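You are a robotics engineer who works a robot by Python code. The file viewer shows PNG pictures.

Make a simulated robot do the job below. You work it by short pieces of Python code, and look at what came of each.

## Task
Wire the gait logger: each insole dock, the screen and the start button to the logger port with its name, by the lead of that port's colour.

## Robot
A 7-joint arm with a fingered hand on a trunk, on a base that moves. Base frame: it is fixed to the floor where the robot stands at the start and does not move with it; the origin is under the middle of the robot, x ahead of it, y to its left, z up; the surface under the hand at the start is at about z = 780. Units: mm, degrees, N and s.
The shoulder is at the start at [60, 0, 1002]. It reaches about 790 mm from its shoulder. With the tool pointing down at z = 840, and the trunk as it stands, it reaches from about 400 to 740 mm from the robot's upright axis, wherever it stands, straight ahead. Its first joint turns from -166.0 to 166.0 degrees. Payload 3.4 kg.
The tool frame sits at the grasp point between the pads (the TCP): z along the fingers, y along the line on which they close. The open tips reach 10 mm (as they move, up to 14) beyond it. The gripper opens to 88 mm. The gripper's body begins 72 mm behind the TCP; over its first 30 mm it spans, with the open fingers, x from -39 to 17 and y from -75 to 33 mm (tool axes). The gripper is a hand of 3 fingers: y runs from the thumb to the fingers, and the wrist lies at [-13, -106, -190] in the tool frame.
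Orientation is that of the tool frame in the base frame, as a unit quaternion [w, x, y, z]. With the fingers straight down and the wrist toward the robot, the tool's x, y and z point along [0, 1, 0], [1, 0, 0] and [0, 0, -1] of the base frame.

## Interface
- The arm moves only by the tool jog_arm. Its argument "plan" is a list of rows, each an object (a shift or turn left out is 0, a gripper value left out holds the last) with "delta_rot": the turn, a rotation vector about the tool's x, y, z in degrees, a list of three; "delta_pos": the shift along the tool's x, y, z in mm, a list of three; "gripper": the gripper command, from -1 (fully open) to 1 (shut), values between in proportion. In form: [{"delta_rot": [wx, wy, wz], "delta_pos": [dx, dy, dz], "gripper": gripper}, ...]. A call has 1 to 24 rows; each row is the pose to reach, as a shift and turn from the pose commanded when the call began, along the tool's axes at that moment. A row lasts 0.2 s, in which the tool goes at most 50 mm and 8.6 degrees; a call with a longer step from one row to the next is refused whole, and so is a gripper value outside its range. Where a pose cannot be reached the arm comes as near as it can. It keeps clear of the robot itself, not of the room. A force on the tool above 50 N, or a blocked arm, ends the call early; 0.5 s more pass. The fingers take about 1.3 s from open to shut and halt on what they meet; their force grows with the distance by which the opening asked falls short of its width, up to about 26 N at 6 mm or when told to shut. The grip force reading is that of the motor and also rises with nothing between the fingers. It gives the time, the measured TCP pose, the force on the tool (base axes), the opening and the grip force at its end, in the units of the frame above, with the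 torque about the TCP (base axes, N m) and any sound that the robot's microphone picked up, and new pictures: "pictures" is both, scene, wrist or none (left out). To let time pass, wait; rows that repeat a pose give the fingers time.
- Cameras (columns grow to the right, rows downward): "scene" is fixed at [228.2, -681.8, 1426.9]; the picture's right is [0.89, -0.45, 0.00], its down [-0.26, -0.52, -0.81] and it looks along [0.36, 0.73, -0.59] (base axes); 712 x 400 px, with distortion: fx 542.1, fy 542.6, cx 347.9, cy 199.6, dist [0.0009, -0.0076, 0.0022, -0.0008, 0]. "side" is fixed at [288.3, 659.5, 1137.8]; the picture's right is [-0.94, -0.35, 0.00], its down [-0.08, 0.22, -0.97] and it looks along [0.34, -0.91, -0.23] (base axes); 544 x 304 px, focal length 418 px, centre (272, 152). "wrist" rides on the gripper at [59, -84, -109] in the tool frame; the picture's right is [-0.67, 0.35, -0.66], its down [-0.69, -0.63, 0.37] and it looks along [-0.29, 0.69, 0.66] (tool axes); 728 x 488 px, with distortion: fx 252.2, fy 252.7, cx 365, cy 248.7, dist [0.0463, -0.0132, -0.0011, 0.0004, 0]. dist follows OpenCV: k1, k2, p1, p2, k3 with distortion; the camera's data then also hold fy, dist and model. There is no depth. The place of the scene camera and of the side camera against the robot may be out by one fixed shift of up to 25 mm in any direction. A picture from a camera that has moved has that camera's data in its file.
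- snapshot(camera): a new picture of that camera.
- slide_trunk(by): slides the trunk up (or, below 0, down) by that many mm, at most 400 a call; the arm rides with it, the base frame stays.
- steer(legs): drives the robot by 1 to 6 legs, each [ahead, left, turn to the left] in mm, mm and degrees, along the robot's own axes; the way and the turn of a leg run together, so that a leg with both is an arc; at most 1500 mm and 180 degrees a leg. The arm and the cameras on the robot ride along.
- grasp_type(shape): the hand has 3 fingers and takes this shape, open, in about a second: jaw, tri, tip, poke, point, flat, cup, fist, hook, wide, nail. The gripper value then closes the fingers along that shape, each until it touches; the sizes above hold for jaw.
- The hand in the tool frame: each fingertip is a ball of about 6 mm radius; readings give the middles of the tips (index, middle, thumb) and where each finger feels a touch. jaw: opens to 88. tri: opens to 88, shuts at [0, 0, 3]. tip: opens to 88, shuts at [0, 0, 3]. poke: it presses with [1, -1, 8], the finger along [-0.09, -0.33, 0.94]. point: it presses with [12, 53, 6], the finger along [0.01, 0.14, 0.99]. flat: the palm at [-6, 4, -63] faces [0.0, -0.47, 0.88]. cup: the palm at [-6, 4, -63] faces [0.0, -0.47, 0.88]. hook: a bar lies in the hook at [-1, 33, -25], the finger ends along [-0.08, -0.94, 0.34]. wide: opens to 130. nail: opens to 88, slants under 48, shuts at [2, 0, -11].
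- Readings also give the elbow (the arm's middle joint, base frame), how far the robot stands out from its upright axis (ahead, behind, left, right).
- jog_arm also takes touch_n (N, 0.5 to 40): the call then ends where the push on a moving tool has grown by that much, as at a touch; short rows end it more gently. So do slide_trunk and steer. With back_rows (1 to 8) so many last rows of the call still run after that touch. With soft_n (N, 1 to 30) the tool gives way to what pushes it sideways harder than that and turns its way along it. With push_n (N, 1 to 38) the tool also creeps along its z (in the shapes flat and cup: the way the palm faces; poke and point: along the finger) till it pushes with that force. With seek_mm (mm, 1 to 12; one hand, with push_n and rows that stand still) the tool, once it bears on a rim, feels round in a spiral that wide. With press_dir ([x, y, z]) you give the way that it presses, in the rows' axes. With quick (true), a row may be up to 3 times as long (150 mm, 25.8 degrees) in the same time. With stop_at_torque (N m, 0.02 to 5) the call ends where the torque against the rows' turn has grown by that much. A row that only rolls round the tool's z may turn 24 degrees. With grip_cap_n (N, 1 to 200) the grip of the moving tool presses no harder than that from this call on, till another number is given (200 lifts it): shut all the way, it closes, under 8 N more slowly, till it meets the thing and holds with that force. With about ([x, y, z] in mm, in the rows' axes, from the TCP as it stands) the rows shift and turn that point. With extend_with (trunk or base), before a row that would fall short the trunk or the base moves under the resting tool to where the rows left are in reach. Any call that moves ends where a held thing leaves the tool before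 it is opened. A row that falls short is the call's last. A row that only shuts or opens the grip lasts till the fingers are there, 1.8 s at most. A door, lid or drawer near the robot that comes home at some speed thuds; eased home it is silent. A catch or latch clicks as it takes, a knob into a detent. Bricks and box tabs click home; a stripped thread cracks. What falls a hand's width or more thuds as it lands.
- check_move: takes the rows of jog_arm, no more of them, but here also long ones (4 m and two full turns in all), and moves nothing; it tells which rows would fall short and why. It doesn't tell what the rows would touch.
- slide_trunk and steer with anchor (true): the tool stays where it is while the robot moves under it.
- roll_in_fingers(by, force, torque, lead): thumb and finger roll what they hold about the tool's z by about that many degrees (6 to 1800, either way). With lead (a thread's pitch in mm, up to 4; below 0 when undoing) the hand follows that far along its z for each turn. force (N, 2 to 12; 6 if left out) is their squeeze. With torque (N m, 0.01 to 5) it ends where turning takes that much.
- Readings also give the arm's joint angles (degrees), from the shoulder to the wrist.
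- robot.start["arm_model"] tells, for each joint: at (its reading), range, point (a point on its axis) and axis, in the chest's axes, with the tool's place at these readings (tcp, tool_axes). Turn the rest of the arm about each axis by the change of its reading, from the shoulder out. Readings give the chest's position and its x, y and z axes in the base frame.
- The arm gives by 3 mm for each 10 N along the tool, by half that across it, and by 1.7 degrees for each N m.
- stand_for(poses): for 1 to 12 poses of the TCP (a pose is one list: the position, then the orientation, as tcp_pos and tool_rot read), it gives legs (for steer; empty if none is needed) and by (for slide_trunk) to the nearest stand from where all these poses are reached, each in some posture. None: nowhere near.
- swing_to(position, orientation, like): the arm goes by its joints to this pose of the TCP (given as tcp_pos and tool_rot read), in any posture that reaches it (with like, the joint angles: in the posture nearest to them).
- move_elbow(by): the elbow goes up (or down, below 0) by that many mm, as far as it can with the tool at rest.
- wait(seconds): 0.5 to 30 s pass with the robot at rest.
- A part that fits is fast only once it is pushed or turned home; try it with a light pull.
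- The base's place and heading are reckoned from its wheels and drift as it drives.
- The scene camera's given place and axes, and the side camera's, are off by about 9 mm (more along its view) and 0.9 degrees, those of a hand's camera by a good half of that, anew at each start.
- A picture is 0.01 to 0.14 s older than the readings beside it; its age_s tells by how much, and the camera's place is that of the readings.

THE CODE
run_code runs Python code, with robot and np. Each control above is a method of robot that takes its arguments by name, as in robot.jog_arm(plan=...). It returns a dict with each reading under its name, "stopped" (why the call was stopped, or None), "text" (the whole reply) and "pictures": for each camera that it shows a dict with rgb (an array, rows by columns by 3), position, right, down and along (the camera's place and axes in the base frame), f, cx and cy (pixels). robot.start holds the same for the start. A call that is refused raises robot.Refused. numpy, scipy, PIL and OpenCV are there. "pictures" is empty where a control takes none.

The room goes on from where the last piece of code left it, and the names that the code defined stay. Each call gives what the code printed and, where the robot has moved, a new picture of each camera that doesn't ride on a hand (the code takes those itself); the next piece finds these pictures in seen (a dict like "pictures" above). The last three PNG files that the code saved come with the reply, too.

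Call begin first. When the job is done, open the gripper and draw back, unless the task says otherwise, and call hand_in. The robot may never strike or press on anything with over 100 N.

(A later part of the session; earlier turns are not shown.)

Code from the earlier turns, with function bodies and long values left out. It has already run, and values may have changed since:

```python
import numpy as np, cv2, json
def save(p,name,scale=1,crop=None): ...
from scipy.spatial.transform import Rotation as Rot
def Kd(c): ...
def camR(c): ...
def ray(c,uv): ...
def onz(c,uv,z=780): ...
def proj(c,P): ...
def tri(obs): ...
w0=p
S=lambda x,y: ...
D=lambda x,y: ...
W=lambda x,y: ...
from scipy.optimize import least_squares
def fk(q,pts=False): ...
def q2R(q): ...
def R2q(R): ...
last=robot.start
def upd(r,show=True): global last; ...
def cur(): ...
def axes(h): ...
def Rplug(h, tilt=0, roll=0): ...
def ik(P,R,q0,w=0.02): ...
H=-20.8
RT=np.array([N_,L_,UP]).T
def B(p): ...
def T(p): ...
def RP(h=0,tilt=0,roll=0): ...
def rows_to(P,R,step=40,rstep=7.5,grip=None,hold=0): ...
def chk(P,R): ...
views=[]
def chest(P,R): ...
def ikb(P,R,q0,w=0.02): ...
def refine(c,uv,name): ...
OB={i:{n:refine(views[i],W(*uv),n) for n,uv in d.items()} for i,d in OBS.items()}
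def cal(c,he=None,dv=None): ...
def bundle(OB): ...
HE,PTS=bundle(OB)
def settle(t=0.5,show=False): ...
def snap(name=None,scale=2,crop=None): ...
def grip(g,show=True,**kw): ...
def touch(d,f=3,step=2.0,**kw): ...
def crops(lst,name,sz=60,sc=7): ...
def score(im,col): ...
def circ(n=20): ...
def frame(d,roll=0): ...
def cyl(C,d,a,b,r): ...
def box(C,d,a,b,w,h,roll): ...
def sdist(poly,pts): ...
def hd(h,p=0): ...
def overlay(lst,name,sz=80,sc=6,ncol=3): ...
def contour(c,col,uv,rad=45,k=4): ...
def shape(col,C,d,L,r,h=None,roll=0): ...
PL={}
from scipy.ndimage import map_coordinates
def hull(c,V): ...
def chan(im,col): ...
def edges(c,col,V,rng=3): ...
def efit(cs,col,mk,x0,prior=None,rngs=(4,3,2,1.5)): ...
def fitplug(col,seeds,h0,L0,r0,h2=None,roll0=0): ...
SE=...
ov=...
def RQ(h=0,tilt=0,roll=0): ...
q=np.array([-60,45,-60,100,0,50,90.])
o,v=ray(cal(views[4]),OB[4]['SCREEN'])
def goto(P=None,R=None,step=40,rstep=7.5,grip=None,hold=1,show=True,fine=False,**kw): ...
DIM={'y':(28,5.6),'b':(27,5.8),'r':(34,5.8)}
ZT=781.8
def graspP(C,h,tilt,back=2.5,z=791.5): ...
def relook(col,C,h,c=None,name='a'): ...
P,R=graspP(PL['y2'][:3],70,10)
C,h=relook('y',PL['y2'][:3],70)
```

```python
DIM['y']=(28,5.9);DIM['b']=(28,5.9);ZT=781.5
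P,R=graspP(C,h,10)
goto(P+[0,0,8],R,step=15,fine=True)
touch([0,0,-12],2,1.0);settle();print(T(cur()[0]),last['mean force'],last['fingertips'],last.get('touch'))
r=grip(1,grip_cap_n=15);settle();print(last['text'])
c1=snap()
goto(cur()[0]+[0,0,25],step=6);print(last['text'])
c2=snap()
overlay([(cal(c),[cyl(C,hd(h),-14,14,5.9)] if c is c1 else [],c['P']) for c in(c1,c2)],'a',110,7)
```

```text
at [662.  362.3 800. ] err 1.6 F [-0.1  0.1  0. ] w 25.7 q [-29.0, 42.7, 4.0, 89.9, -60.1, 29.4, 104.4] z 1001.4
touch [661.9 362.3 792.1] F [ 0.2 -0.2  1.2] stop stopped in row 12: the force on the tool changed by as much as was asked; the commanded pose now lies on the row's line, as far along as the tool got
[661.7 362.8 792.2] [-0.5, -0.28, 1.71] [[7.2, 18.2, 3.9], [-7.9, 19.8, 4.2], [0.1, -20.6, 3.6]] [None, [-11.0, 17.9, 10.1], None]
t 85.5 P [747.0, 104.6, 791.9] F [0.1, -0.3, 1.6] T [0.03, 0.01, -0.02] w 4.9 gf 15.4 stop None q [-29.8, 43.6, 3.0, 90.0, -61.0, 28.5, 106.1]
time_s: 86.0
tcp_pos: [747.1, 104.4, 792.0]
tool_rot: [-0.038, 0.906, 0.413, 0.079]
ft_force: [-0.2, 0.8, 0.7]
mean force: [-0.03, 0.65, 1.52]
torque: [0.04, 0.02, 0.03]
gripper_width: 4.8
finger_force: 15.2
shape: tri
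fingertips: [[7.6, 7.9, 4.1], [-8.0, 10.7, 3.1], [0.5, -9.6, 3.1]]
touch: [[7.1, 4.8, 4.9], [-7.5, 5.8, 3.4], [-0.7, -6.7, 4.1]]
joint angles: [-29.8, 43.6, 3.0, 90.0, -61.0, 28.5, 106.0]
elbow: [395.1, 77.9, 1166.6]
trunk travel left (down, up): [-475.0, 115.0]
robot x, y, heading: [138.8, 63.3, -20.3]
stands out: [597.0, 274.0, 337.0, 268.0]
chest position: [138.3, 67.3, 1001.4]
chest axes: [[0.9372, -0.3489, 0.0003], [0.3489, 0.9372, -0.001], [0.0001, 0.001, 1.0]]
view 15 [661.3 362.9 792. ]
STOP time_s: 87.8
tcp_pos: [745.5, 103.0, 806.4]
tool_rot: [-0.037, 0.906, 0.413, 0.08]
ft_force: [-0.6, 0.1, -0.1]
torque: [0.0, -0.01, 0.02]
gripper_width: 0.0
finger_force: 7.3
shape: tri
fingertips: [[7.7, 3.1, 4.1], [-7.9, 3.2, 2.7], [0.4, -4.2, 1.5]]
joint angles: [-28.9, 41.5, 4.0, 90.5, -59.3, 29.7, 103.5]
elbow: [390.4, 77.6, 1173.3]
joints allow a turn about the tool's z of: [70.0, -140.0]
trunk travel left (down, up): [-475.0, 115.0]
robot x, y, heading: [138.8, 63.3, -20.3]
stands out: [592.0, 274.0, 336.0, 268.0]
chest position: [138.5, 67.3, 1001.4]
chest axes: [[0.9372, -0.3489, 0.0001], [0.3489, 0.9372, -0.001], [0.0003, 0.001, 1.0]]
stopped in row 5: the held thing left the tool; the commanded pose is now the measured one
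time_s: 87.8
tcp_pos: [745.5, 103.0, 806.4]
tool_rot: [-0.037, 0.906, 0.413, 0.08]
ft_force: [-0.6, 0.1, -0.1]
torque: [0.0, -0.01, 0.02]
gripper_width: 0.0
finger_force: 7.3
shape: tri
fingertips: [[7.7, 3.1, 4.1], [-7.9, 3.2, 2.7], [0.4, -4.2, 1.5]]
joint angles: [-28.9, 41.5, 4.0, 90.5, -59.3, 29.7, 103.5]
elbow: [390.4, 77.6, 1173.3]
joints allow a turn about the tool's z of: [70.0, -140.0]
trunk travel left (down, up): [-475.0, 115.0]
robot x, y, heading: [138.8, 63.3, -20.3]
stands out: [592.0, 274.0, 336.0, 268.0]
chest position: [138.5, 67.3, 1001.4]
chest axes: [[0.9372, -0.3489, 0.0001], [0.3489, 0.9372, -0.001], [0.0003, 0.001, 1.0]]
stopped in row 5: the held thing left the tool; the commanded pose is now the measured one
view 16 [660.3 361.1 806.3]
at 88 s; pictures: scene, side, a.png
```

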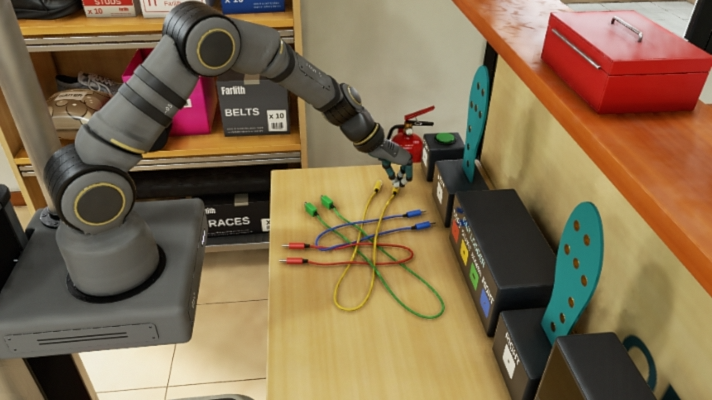

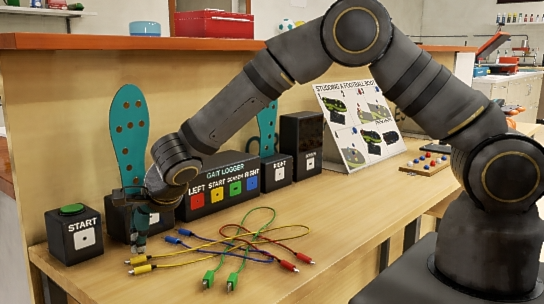

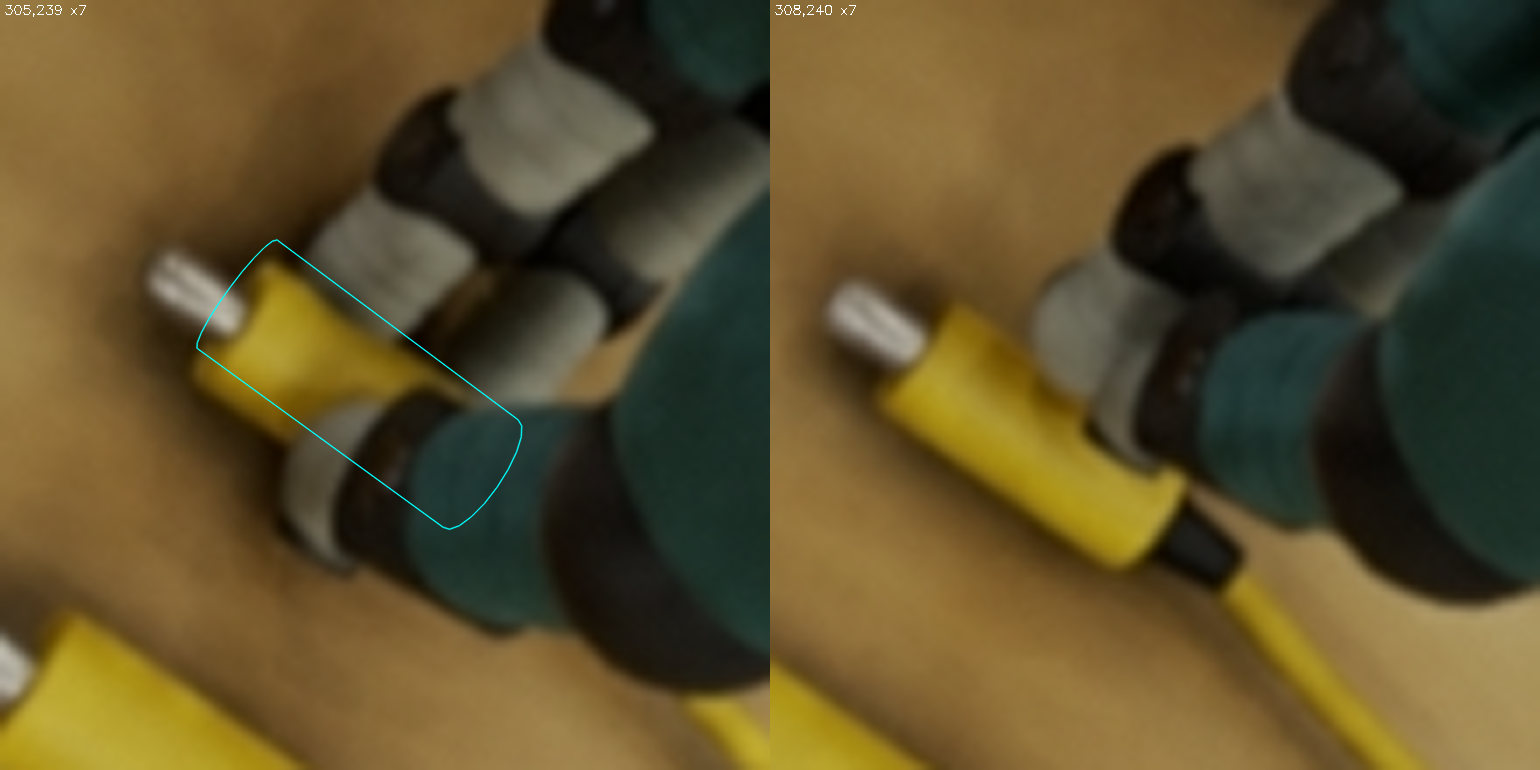

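```python
goto(cur()[0]+[0,0,20],RQ(70,0),grip=0.4,step=10,hold=4)
DIM['y']=(28,5.6)
C,h=relook('y',C,h)
P,R=graspP(C,h,0,back=2)
goto(P+[0,0,6],R,step=15,fine=True)
touch([0,0,-10],2,1.0)
r=upd(robot.jog_arm(plan=[{}]*4,push_n=5));print(last['fingertips'],last.get('touch'))
r=upd(robot.jog_arm(plan=[{'gripper':1}]*3,push_n=5,grip_cap_n=8));print(last['text'])
c1=snap()
goto(cur()[0]+[0,0,20],step=5);print(last['text'])
c2=snap()
overlay([(cal(c),[cyl(C,hd(h),-14,14,5.6)] if c is c1 else [],c['P']) for c in(c1,c2)],'b',110,7)
```

```text
at [662.1 361.5 827.5] err 2.2 F [-0.2  0.5  0. ] w 23.0 q [-28.7, 43.8, 8.1, 81.4, -53.7, 44.6, 90.4] z 1001.4
view 17 [662.1 361.5 827.4]
plug [662.8 365.3 787.1] 71.2 0.2
at [662.2 364.9 797.7] err 1.5 F [ 0.3  0.1 -0.3] w 23.0 q [-30.2, 46.9, 6.0, 82.0, -56.4, 40.6, 93.7] z 1001.4
touch [662.3 362.2 790.4] F [-0.1 -0.3  0.3] stop stopped in row 10: the force on the tool changed by as much as was asked; the commanded pose now lies on the row's line, as far along as the tool got
t 97.9 P [748.0, 103.1, 790.1] F [-1.4, -0.3, 6.0] T [0.05, 0.1, -0.01] w 26.9 gf 0.1 stop None q [-30.4, 47.9, 5.5, 81.9, -56.8, 39.7, 94.4]
[[7.2, 19.3, 3.2], [-7.0, 19.3, 3.5], [0.0, -19.8, 2.6]] [None, [-9.8, 18.0, 10.3], [3.3, -23.3, 10.4]]
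t 99.2 P [749.7, 103.3, 790.3] F [-2.0, 0.5, 5.5] T [0.09, 0.06, 0.02] w 2.4 gf 8.2 stop None q [-30.4, 47.9, 5.5, 81.8, -56.7, 39.8, 94.4]
time_s: 99.2
tcp_pos: [749.7, 103.3, 790.3]
tool_rot: [0.0, 0.904, 0.427, 0.004]
ft_force: [-2.0, 0.5, 5.5]
mean force: [-1.18, 0.88, 6.25]
torque: [0.09, 0.06, 0.02]
gripper_width: 2.4
finger_force: 8.2
shape: tri
fingertips: [[8.2, 7.0, 3.5], [-7.4, 6.5, 4.2], [0.4, -13.3, 4.1]]
touch: [[8.5, 3.3, 4.4], [-6.6, 1.8, 4.2], [1.7, -13.7, 7.9]]
joint angles: [-30.4, 47.9, 5.5, 81.8, -56.7, 39.8, 94.4]
elbow: [408.0, 89.2, 1150.7]
joints allow a turn about the tool's z of: [50.0, -130.0]
trunk travel left (down, up): [-475.0, 115.0]
robot x, y, heading: [138.8, 63.3, -20.3]
stands out: [597.0, 274.0, 357.0, 268.0]
chest position: [138.0, 67.3, 1001.4]
chest axes: [[0.9371, -0.349, 0.0006], [0.349, 0.9371, -0.0009], [-0.0003, 0.001, 1.0]]
view 18 [663.7 362.8 789.8]
at [661.9 362.7 809.7] err 1.9 F [-0.6 -0.1 -0.2] w 5.1 q [-29.8, 45.6, 6.3, 82.0, -55.4, 41.3, 92.1] z 1001.4
time_s: 101.4
tcp_pos: [747.5, 104.0, 809.7]
tool_rot: [0.001, 0.904, 0.427, 0.004]
ft_force: [0.3, -0.5, -0.7]
mean force: [-0.61, 0.15, -0.18]
torque: [-0.02, -0.03, 0.01]
gripper_width: 5.1
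finger_force: 7.4
shape: tri
fingertips: [[7.2, 7.6, 3.6], [-8.4, 6.5, 3.1], [-0.9, -11.4, 2.6]]
touch: [[7.2, 4.3, 3.4], [-7.9, 3.3, 4.2], [-0.1, -7.6, 3.7]]
joint angles: [-29.8, 45.6, 6.3, 82.0, -55.4, 41.3, 92.1]
elbow: [400.3, 84.0, 1156.8]
trunk travel left (down, up): [-475.0, 115.0]
robot x, y, heading: [138.8, 63.3, -20.3]
stands out: [598.0, 274.0, 357.0, 268.0]
chest position: [138.5, 67.3, 1001.4]
chest axes: [[0.9372, -0.3489, 0.0001], [0.3489, 0.9372, -0.001], [0.0003, 0.001, 1.0]]
view 19 [661.9 362.7 809.6]
at 102 s; pictures: scene, side, a.png, b.png
```

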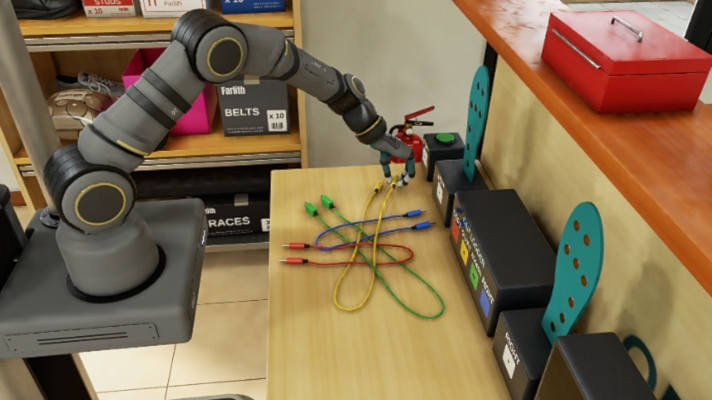

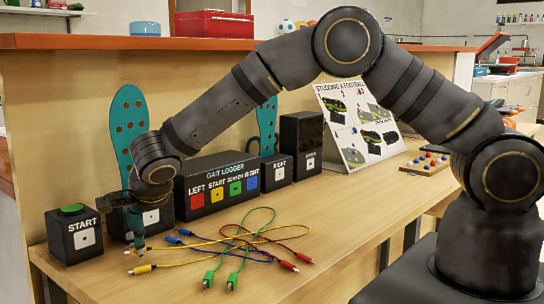

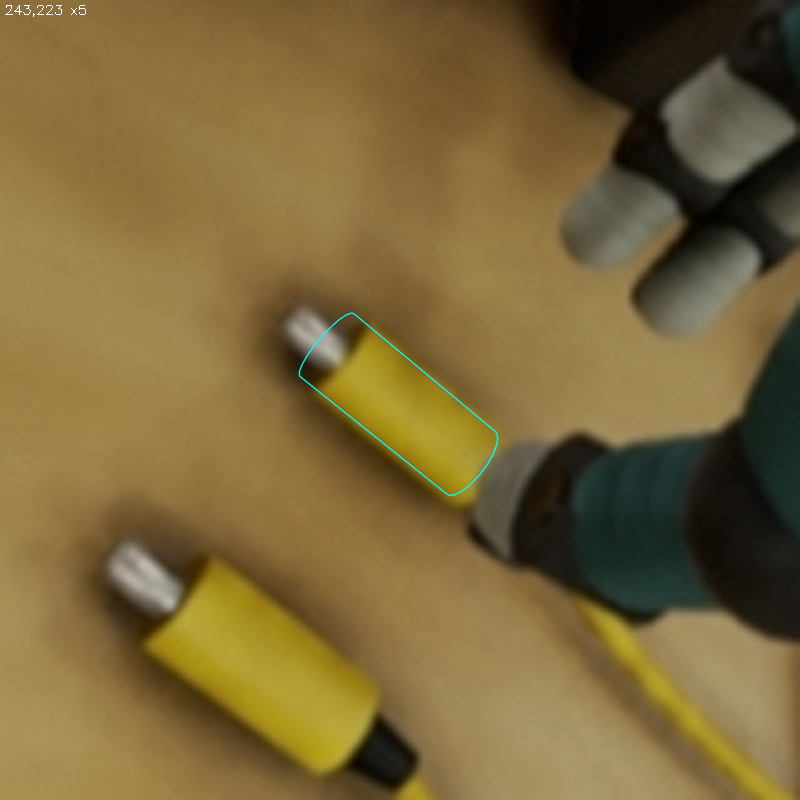

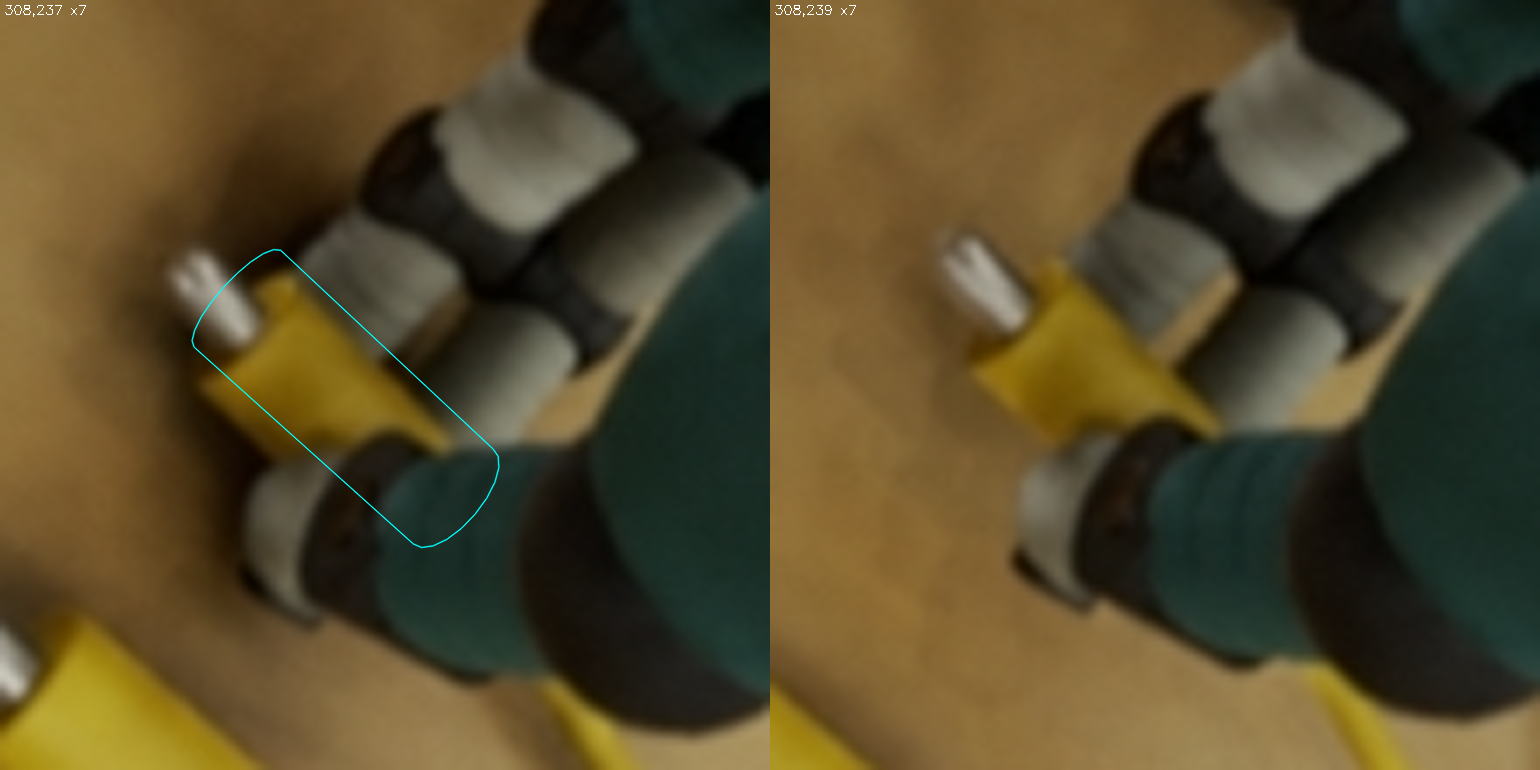

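```python
def feel(n=4):
    ts=[];tp=[]
    for i in range(n):
        settle();tp.append(last['fingertips']);t=last.get('touch')
        if t and all(x is not None for x in t): ts.append(t)
    tp=np.mean(tp,0);ts=np.mean(ts,0) if ts else None
    print('tips',tp.round(1).tolist(),'touch',None if ts is None else ts.round(1).tolist(),'w',last['gripper_width'],'gf',last['finger_force'])
    return tp,ts
feel()
grip(1,grip_cap_n=14);tp,ts=feel(6)
c3=snap()
def hcrop(cs,name,u0=305,v0=250,sz=70,sc=10,models=None):
    ims=[]
    for k,c in enumerate(cs):
        im=cv2.resize(np.ascontiguousarray(c['rgb'][v0:v0+sz,u0:u0+sz]),None,fx=sc,fy=sc,interpolation=cv2.INTER_CUBIC)
        if models:
            for V in models[k]:
                V=np.atleast_2d(V);cc=cal(c)
                if len(V)==1: cv2.drawMarker(im,tuple(np.round((proj(cc,V)[0]-[u0,v0]+.5)*sc-.5).astype(int)),(255,0,255),cv2.MARKER_CROSS,11,1)
                else: cv2.polylines(im,[np.round(((hull(cc,V)-[u0,v0]+.5)*sc-.5)*8).astype(np.int32)],True,(0,255,255),1,cv2.LINE_AA,3)
        ims.append(im)
    save(np.hstack(ims),name)
def HC(x,y,u0=305,v0=250,sc=10): return np.array([(x%700+.5)/sc-.5+u0,(y+.5)/sc-.5+v0])
PIN={'y':(10.5,2.75),'b':(14,1.75),'r':(14,1.75),'g':(12,0)}
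def hmodel(c,col,x):
    # x: front face centre in tool frame, yaw, pitch (deg)
    F=c['P']+c['R']@np.array(x[:3]);d=c['R']@hdir(x);L,r=DIM[col];pl,pr=PIN[col]
    return [cyl(F,d,-L,0,r),cyl(F,d,0,pl,pr),F+d*pl]
def hdir(x): a,b=np.radians(x[3:5]);return np.array([np.cos(a)*np.cos(b),np.sin(a)*np.cos(b),np.sin(b)])
x=[13,-1.9,3.7,0,0]
hcrop([c2,c3],'a',models=[[],hmodel(c3,'y',x)])
```

```text
tips [[6.6, 6.8, 3.4], [-6.9, 6.8, 2.5], [-0.9, -11.4, 2.6]] touch [[7.0, 3.9, 3.1], [-7.6, 3.4, 3.9], [-0.7, -7.7, 3.0]] w 5.1 gf 7.9
t 104.6 P [747.5, 104.0, 809.6] F [-0.6, -0.4, -0.3] T [-0.01, -0.04, 0.03] w 4.0 gf 14.2 stop None q [-29.8, 45.6, 6.3, 82.0, -55.4, 41.3, 92.1]
tips [[6.4, 6.6, 3.3], [-7.4, 6.8, 3.0], [-0.9, -11.4, 2.6]] touch [[6.4, 3.1, 3.2], [-7.0, 4.2, 4.2], [-0.8, -7.8, 3.0]] w 3.9 gf 13.9
view 20 [661.9 362.7 809.6]
at 108 s; pictures: scene, side, a.png
```

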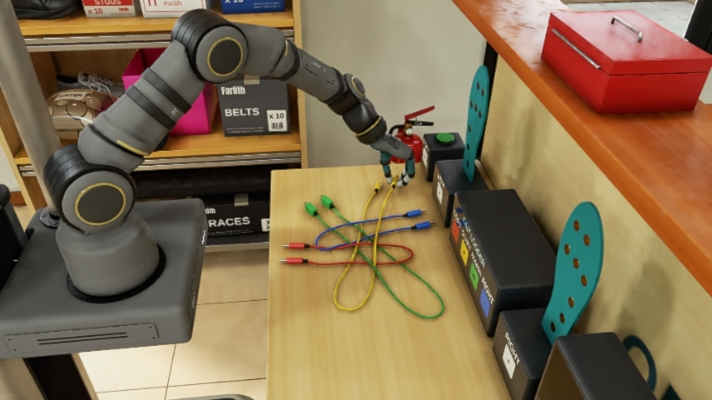

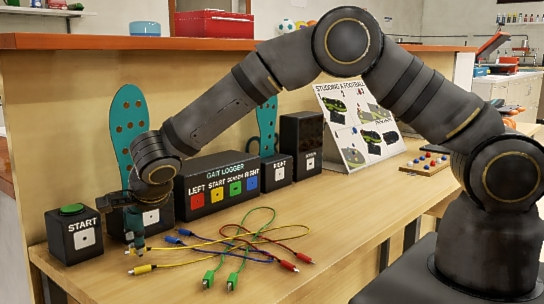

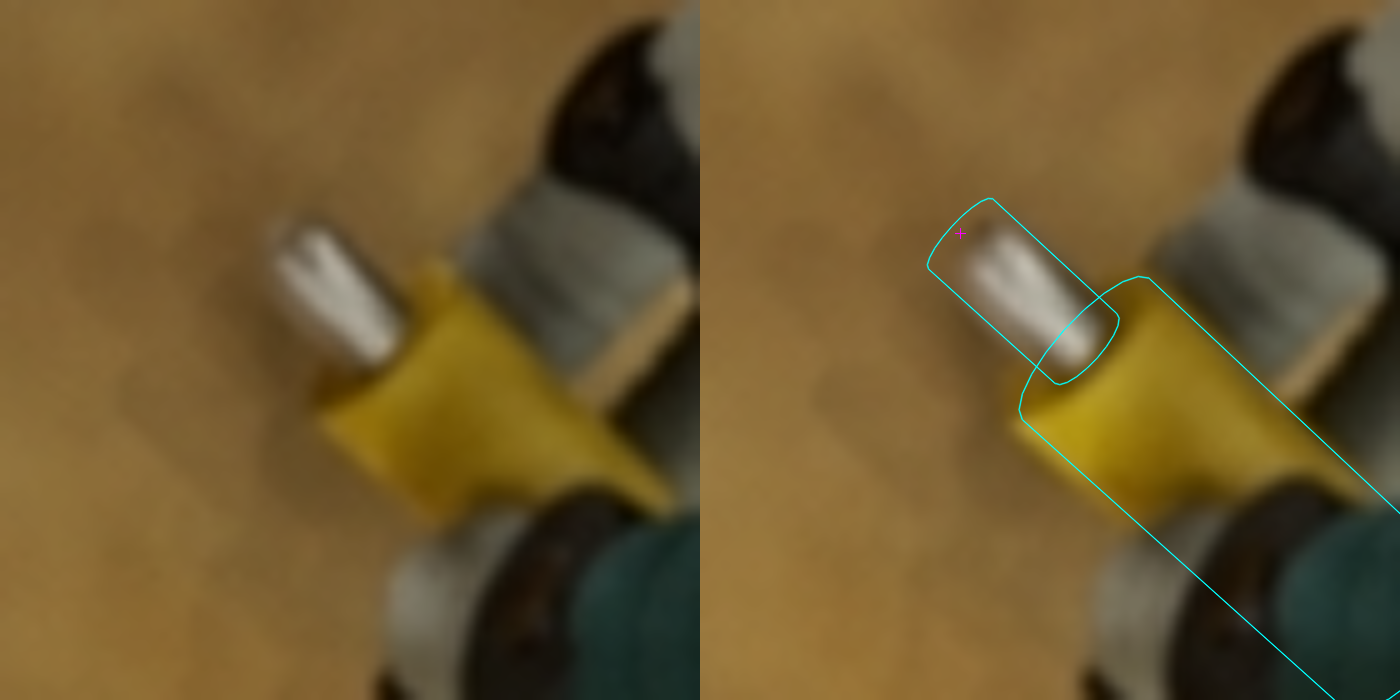

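```python
def tool_at_y(c,uv,y):
    o,v=ray(cal(c),uv);o=c['R'].T@(o-c['P']);v=c['R'].T@v;return o+v*(y-o[1])/v[1]
for y in(-1.5,-2,-2.5): print(tool_at_y(c3,HC(985,232),y),tool_at_y(c3,HC(1083,337),y))
goto(cur()[0]+[0,0,60],step=12)
goto(B([630,250,880]),RQ(20,0),step=15,rstep=5)
goto(B([640,110,850]),RQ(0,0),step=15,rstep=5)
tp,ts=feel();c=snap('b')
hcrop([c3,c],'a',models=[[],hmodel(c,'y',x)])
```

```text
[22.6 -1.5  2.5] [13.5 -1.5  3.6]
[22.9 -2.   1.9] [13.8 -2.   2.9]
[23.1 -2.5  1.2] [14.1 -2.5  2.3]
at [663.2 361.8 867.1] err 3.0 F [-0.3  0.5  0.1] w 3.5 q [-27.9, 39.3, 9.0, 81.0, -50.5, 46.7, 84.5] z 1001.4
at [629.2 250.9 880.8] err 1.4 F [ 0.  -0.1  0.1] w 3.5 q [-29.3, 37.8, -0.4, 80.1, -38.2, 73.3, 114.5] z 1001.4
at [639.2 108.9 850.8] err 1.6 F [-0.1  0.  -0.2] w 3.4 q [-16.1, 40.1, -5.5, 82.9, -34.9, 70.1, 118.1] z 1002.1
tips [[7.7, 3.3, 2.8], [-7.1, 2.8, 2.4], [0.1, -5.1, 1.6]] touch [[7.1, 4.5, 3.6], [-4.9, 3.8, 7.6], [0.6, -6.7, 4.0]] w 0.0 gf 14.0
view 21 [639.2 109.  850.8]
at 120 s; pictures: scene, side, b.png, a.png
```

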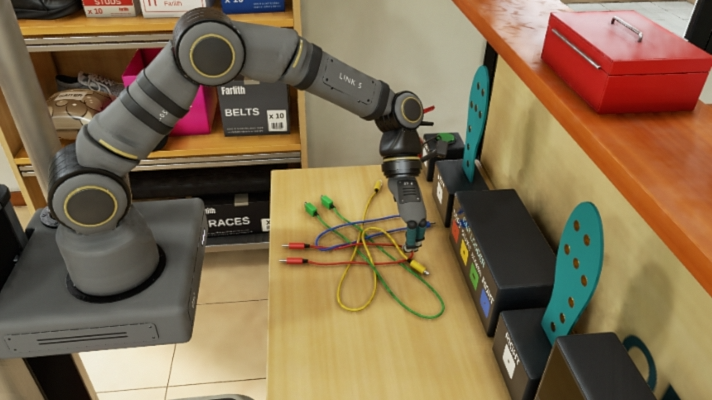

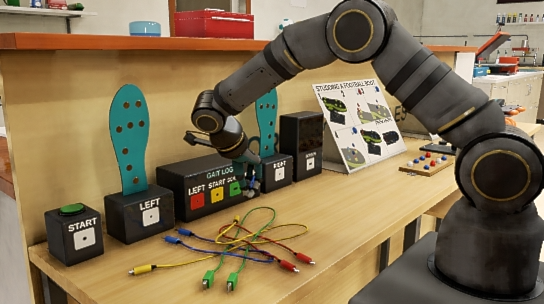

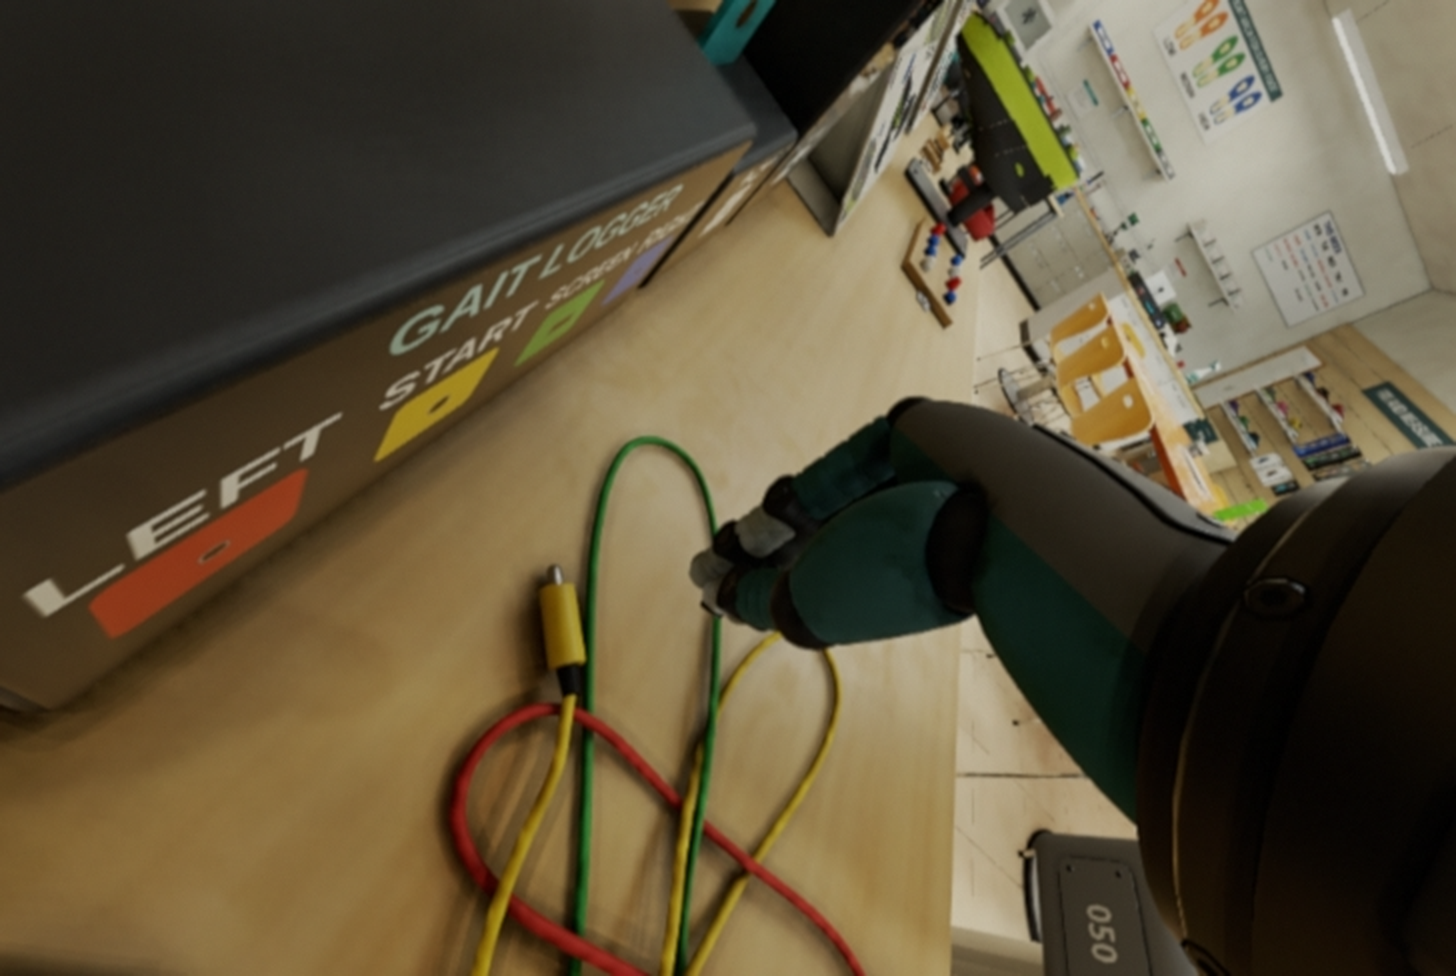

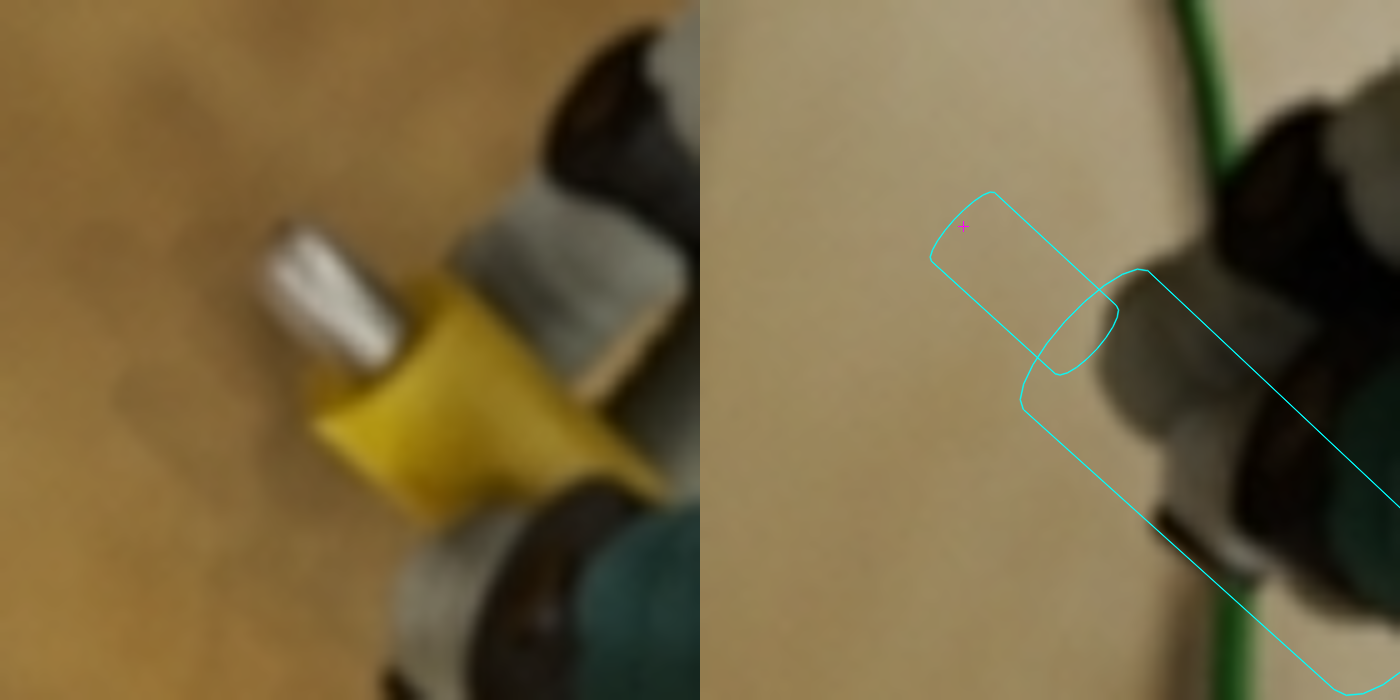

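```python
goto(B([600,200,900]),RQ(40,0),grip=0.4)
upd(robot.grasp_type(shape='nail'),False);grip(0.5,grip_cap_n=5);print(last['fingertips'])
C=PL['y1'][:3].copy();h=70.5
goto(C+[0,0,45],RQ(h,0))
c=snap('b');C,h=relook('y',C,h,c)
```

```text
at [597.8 200.4 901.7] err 2.8 F [ 0.1 -0.  -0.2] w 22.5 q [-23.2, 18.2, 0.8, 106.1, -45.7, 53.9, 101.8] z 1002.1
t 125.2 P [630.0, -24.9, 901.7] F [0.6, -0.5, -0.8] T [0.02, 0.0, -0.01] w 22.2 gf 0.1 stop None q [-23.2, 18.2, 0.8, 106.1, -45.7, 53.9, 101.8]
[[2.3, 16.4, -10.0], [-8.1, -2.5, -39.9], [2.1, -18.3, -12.2]]
at [626.  377.4 830.5] err 1.9 F [0.3 0.1 0. ] w 22.6 q [-33.3, 39.7, 6.9, 87.6, -53.9, 45.0, 94.6] z 1002.1
view 22 [626.  377.3 830.6]
plug [626.3 376.1 787.1] 69.5 0.19
at 128 s; pictures: scene, side, b.png, a.png
```

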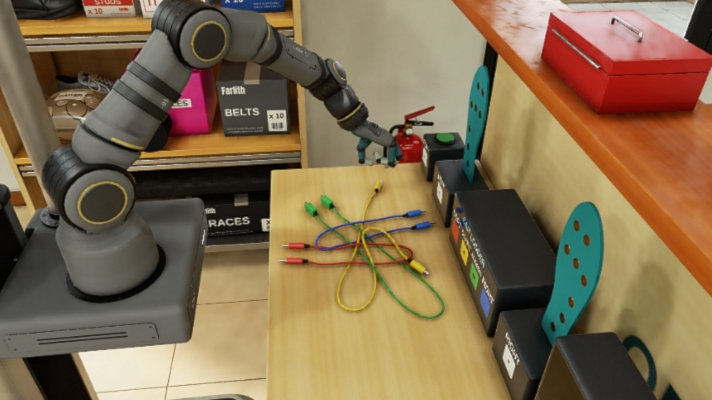

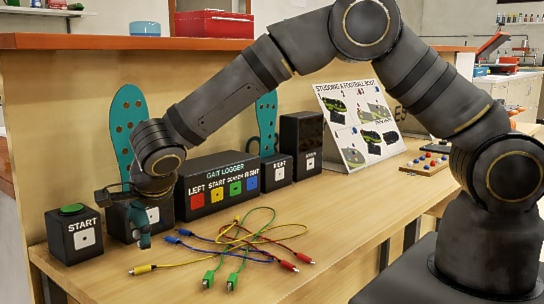

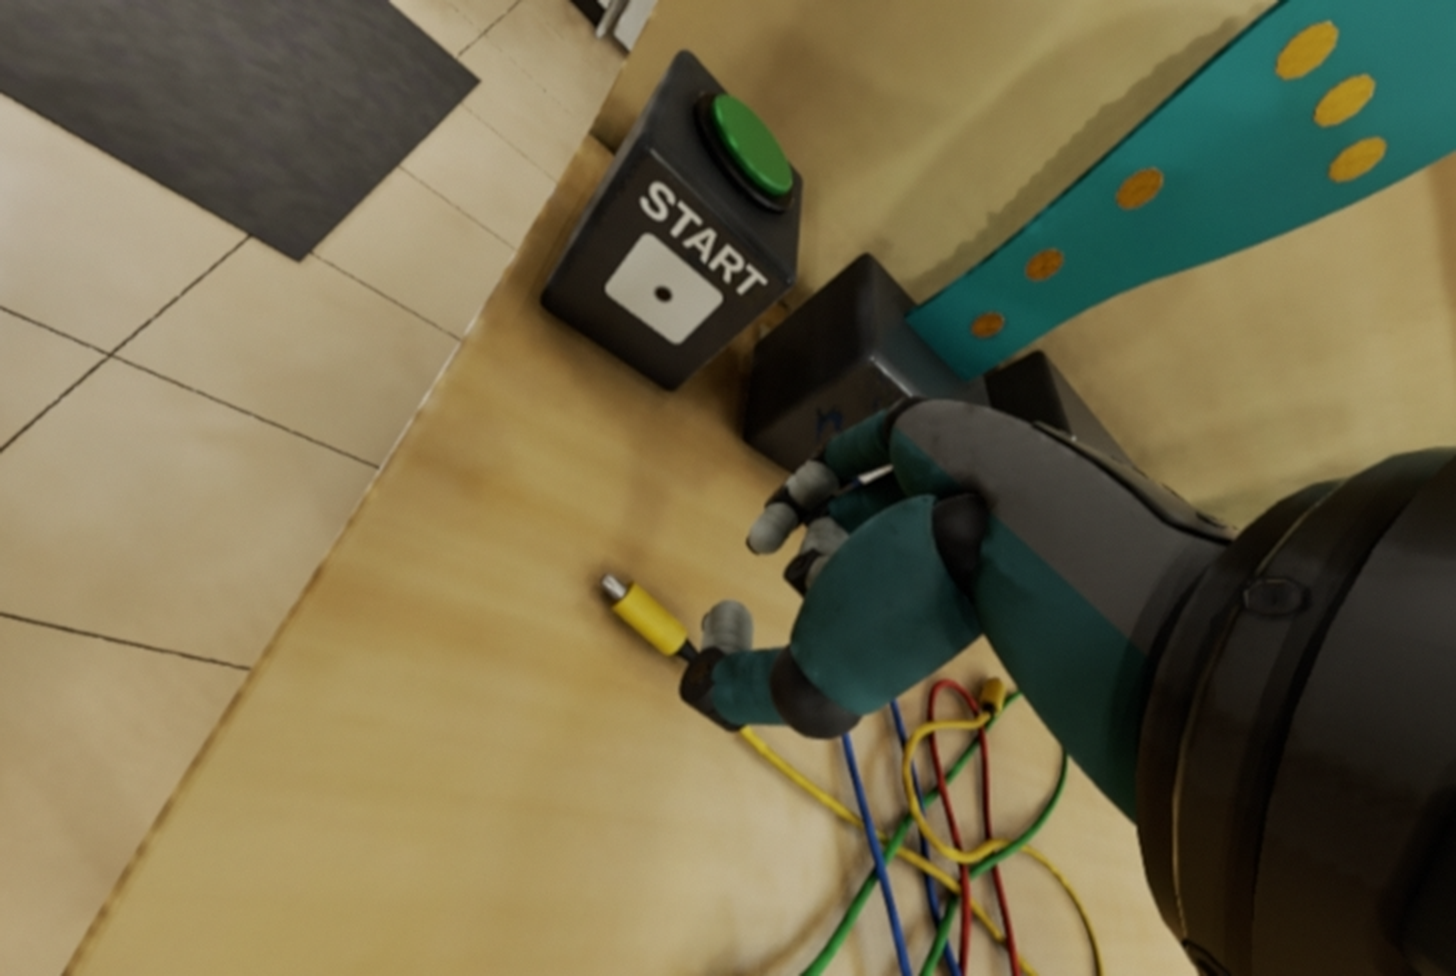

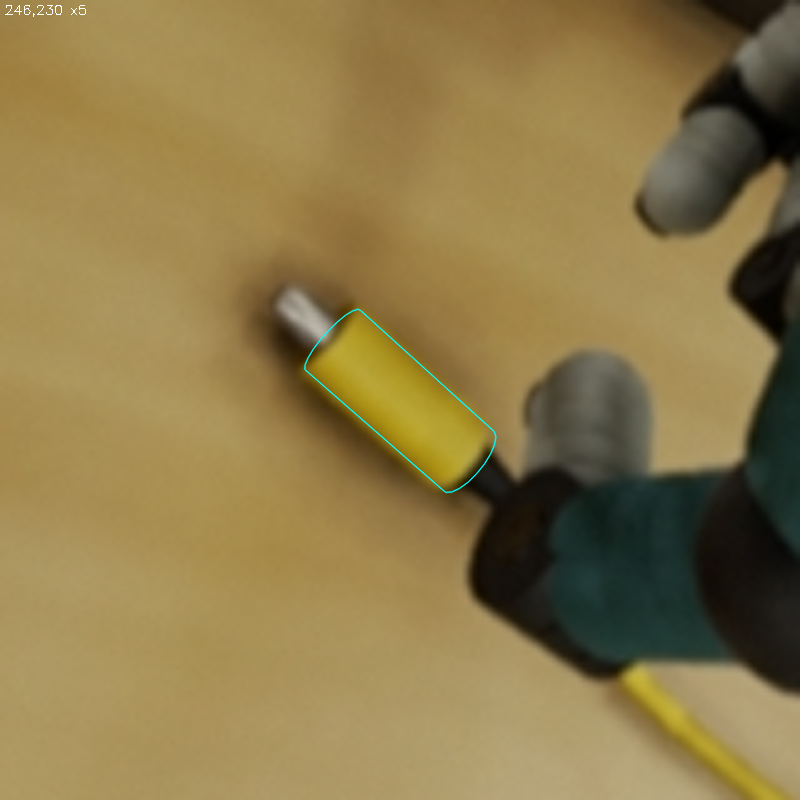

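```python
def nailpick(C,h,back=1.0,tilt=0,cap=5,lift=15,push=3):
    R=RQ(h,tilt);P=np.array([C[0],C[1],787.5])-hd(h)*back-R@np.array([2,0,-11.])
    goto(P+[0,0,7],R,step=15,fine=True)
    touch([0,0,-13],2,1.0)
    upd(robot.jog_arm(plan=[{}]*3,push_n=push),False);print(T(cur()[0]),last['fingertips'],last.get('touch'))
    upd(robot.jog_arm(plan=[{'gripper':1}]*3,push_n=push,grip_cap_n=cap),False);print(T(cur()[0]),last['fingertips'],last.get('touch'),last['gripper_width'])
    goto(cur()[0]+[0,0,lift],step=6);print(last['fingertips'],last.get('touch'))
nailpick(C,h)
c1=snap();tp,ts=feel();c2=snap()
hcrop([c1,c2],'a',315,245,70,10)
```

```text
at [626.1 375.  783.8] err 1.9 F [ 0.3 -0.4 -0.2] w 22.6 q [-35.0, 45.1, 4.7, 88.5, -58.8, 41.4, 103.4] z 1001.9
touch [627.1 372.4 775.4] F [0.4 0.8 0.5] stop stopped in row 11: the force on the tool changed by as much as was asked; the commanded pose now lies on the row's line, as far along as the tool got
[627.4 372.7 775.3] [[2.3, 16.4, -10.0], [-8.1, -2.5, -39.9], [1.3, -18.0, -12.3]] [[5.1, 13.7, -4.4], None, None]
[627.2 372.5 774.9] [[3.0, 8.1, -10.9], [-7.0, -2.9, -46.2], [1.7, -12.2, -12.9]] [[3.8, 5.1, -8.3], None, [2.2, -7.6, -9.9]] 7.8
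at [626.8 371.3 786.8] err 3.4 F [ 0.1 -0.1 -0.1] w 6.6 q [-34.8, 44.3, 4.6, 88.7, -58.2, 41.5, 102.6] z 1001.9
[[2.9, 7.8, -9.7], [-6.9, -3.0, -47.3], [1.7, -12.2, -12.9]] [[2.2, 4.4, -9.8], None, [1.9, -6.3, -11.2]]
view 23 [626.8 371.3 786.8]
tips [[2.9, 7.8, -9.7], [-6.8, -2.8, -47.7], [2.0, -12.0, -12.6]] touch None w 6.7 gf 4.8
view 24 [626.8 371.2 786.8]
at 141 s; pictures: scene, side, a.png
```

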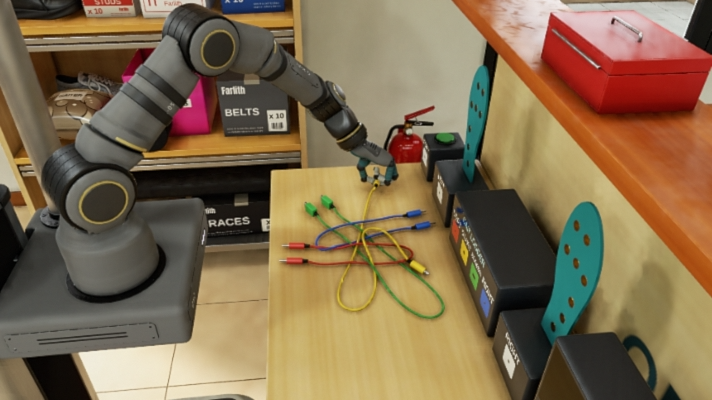

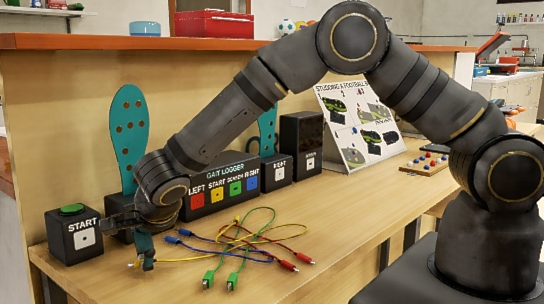

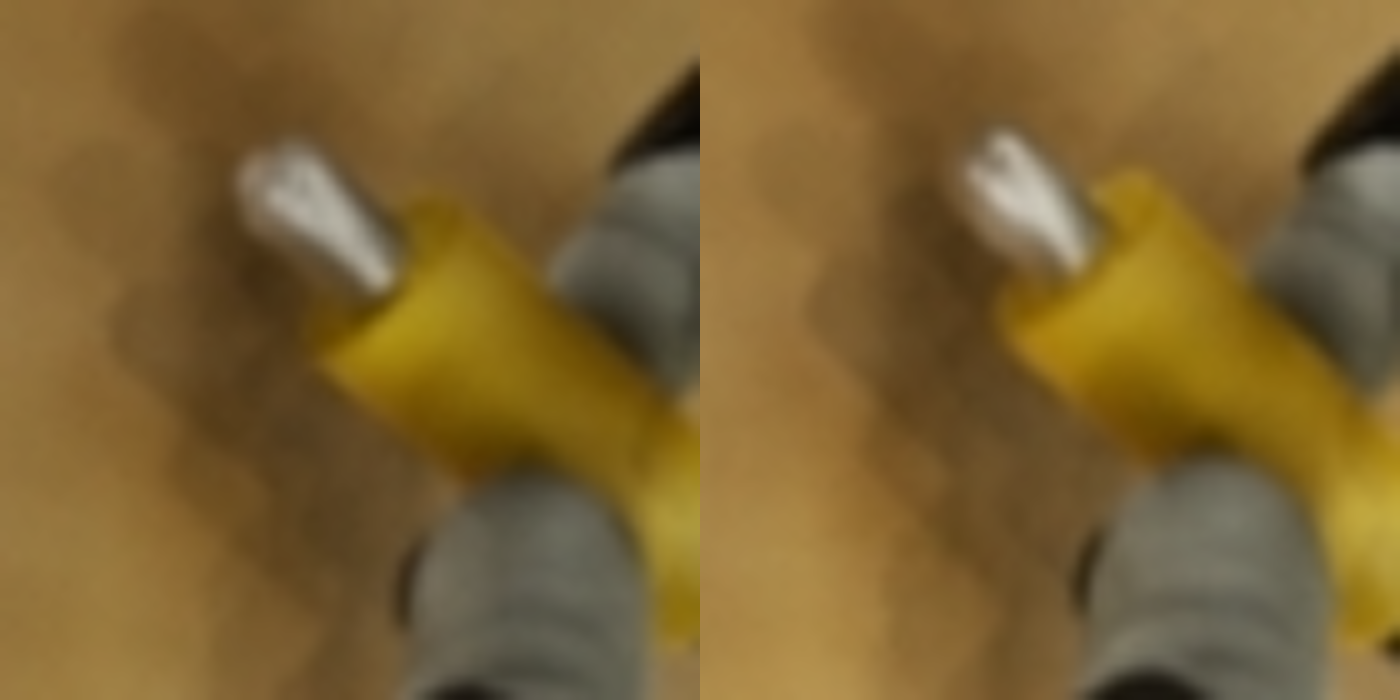

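```python
def feel(n=4):
    ts=[];tp=[]
    for i in range(n):
        settle();tp.append(last['fingertips']);t=last.get('touch')
        if t: ts.append([x if x is not None else [np.nan]*3 for x in t])
    import warnings
    with warnings.catch_warnings():
        warnings.simplefilter('ignore');tp=np.mean(tp,0);ts=np.nanmean(np.array(ts,float),0) if ts else None
    print('tips',tp.round(1).tolist(),'touch',None if ts is None else ts.round(1).tolist(),'w',last['gripper_width'],'gf',last['finger_force'])
    return tp,ts
cs=[snap()]
grip(1,grip_cap_n=12);cs.append(snap());feel(4);cs.append(snap());feel(6);cs.append(snap())
hcrop(cs,'a',315,240,90,4)
save(robot.snapshot(camera='side')['pictures']['side'],'b',8,(100,210,200,290))
```

```text
view 25 [626.8 371.3 786.8]
t 142.6 P [717.8, 124.5, 786.8] F [0.0, 0.7, 0.0] T [-0.02, -0.02, 0.01] w 6.9 gf 12.3 stop None q [-34.8, 44.3, 4.6, 88.7, -58.2, 41.5, 102.6]
view 26 [626.8 371.3 786.8]
tips [[3.5, 7.9, -10.4], [-6.6, -1.9, -48.1], [2.4, -11.3, -12.6]] touch [[4.4, 4.1, -11.1], [nan, nan, nan], [3.3, -6.9, -10.9]] w 5.9 gf 11.8
view 27 [626.8 371.3 786.8]
tips [[3.8, 7.1, -10.5], [-6.6, -1.9, -48.1], [4.0, -11.1, -12.7]] touch [[4.2, 4.0, -10.9], [nan, nan, nan], [4.2, -6.9, -11.1]] w 5.9 gf 12.0
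view 28 [626.8 371.3 786.8]
at 149 s; pictures: scene, side, a.png, b.png
```

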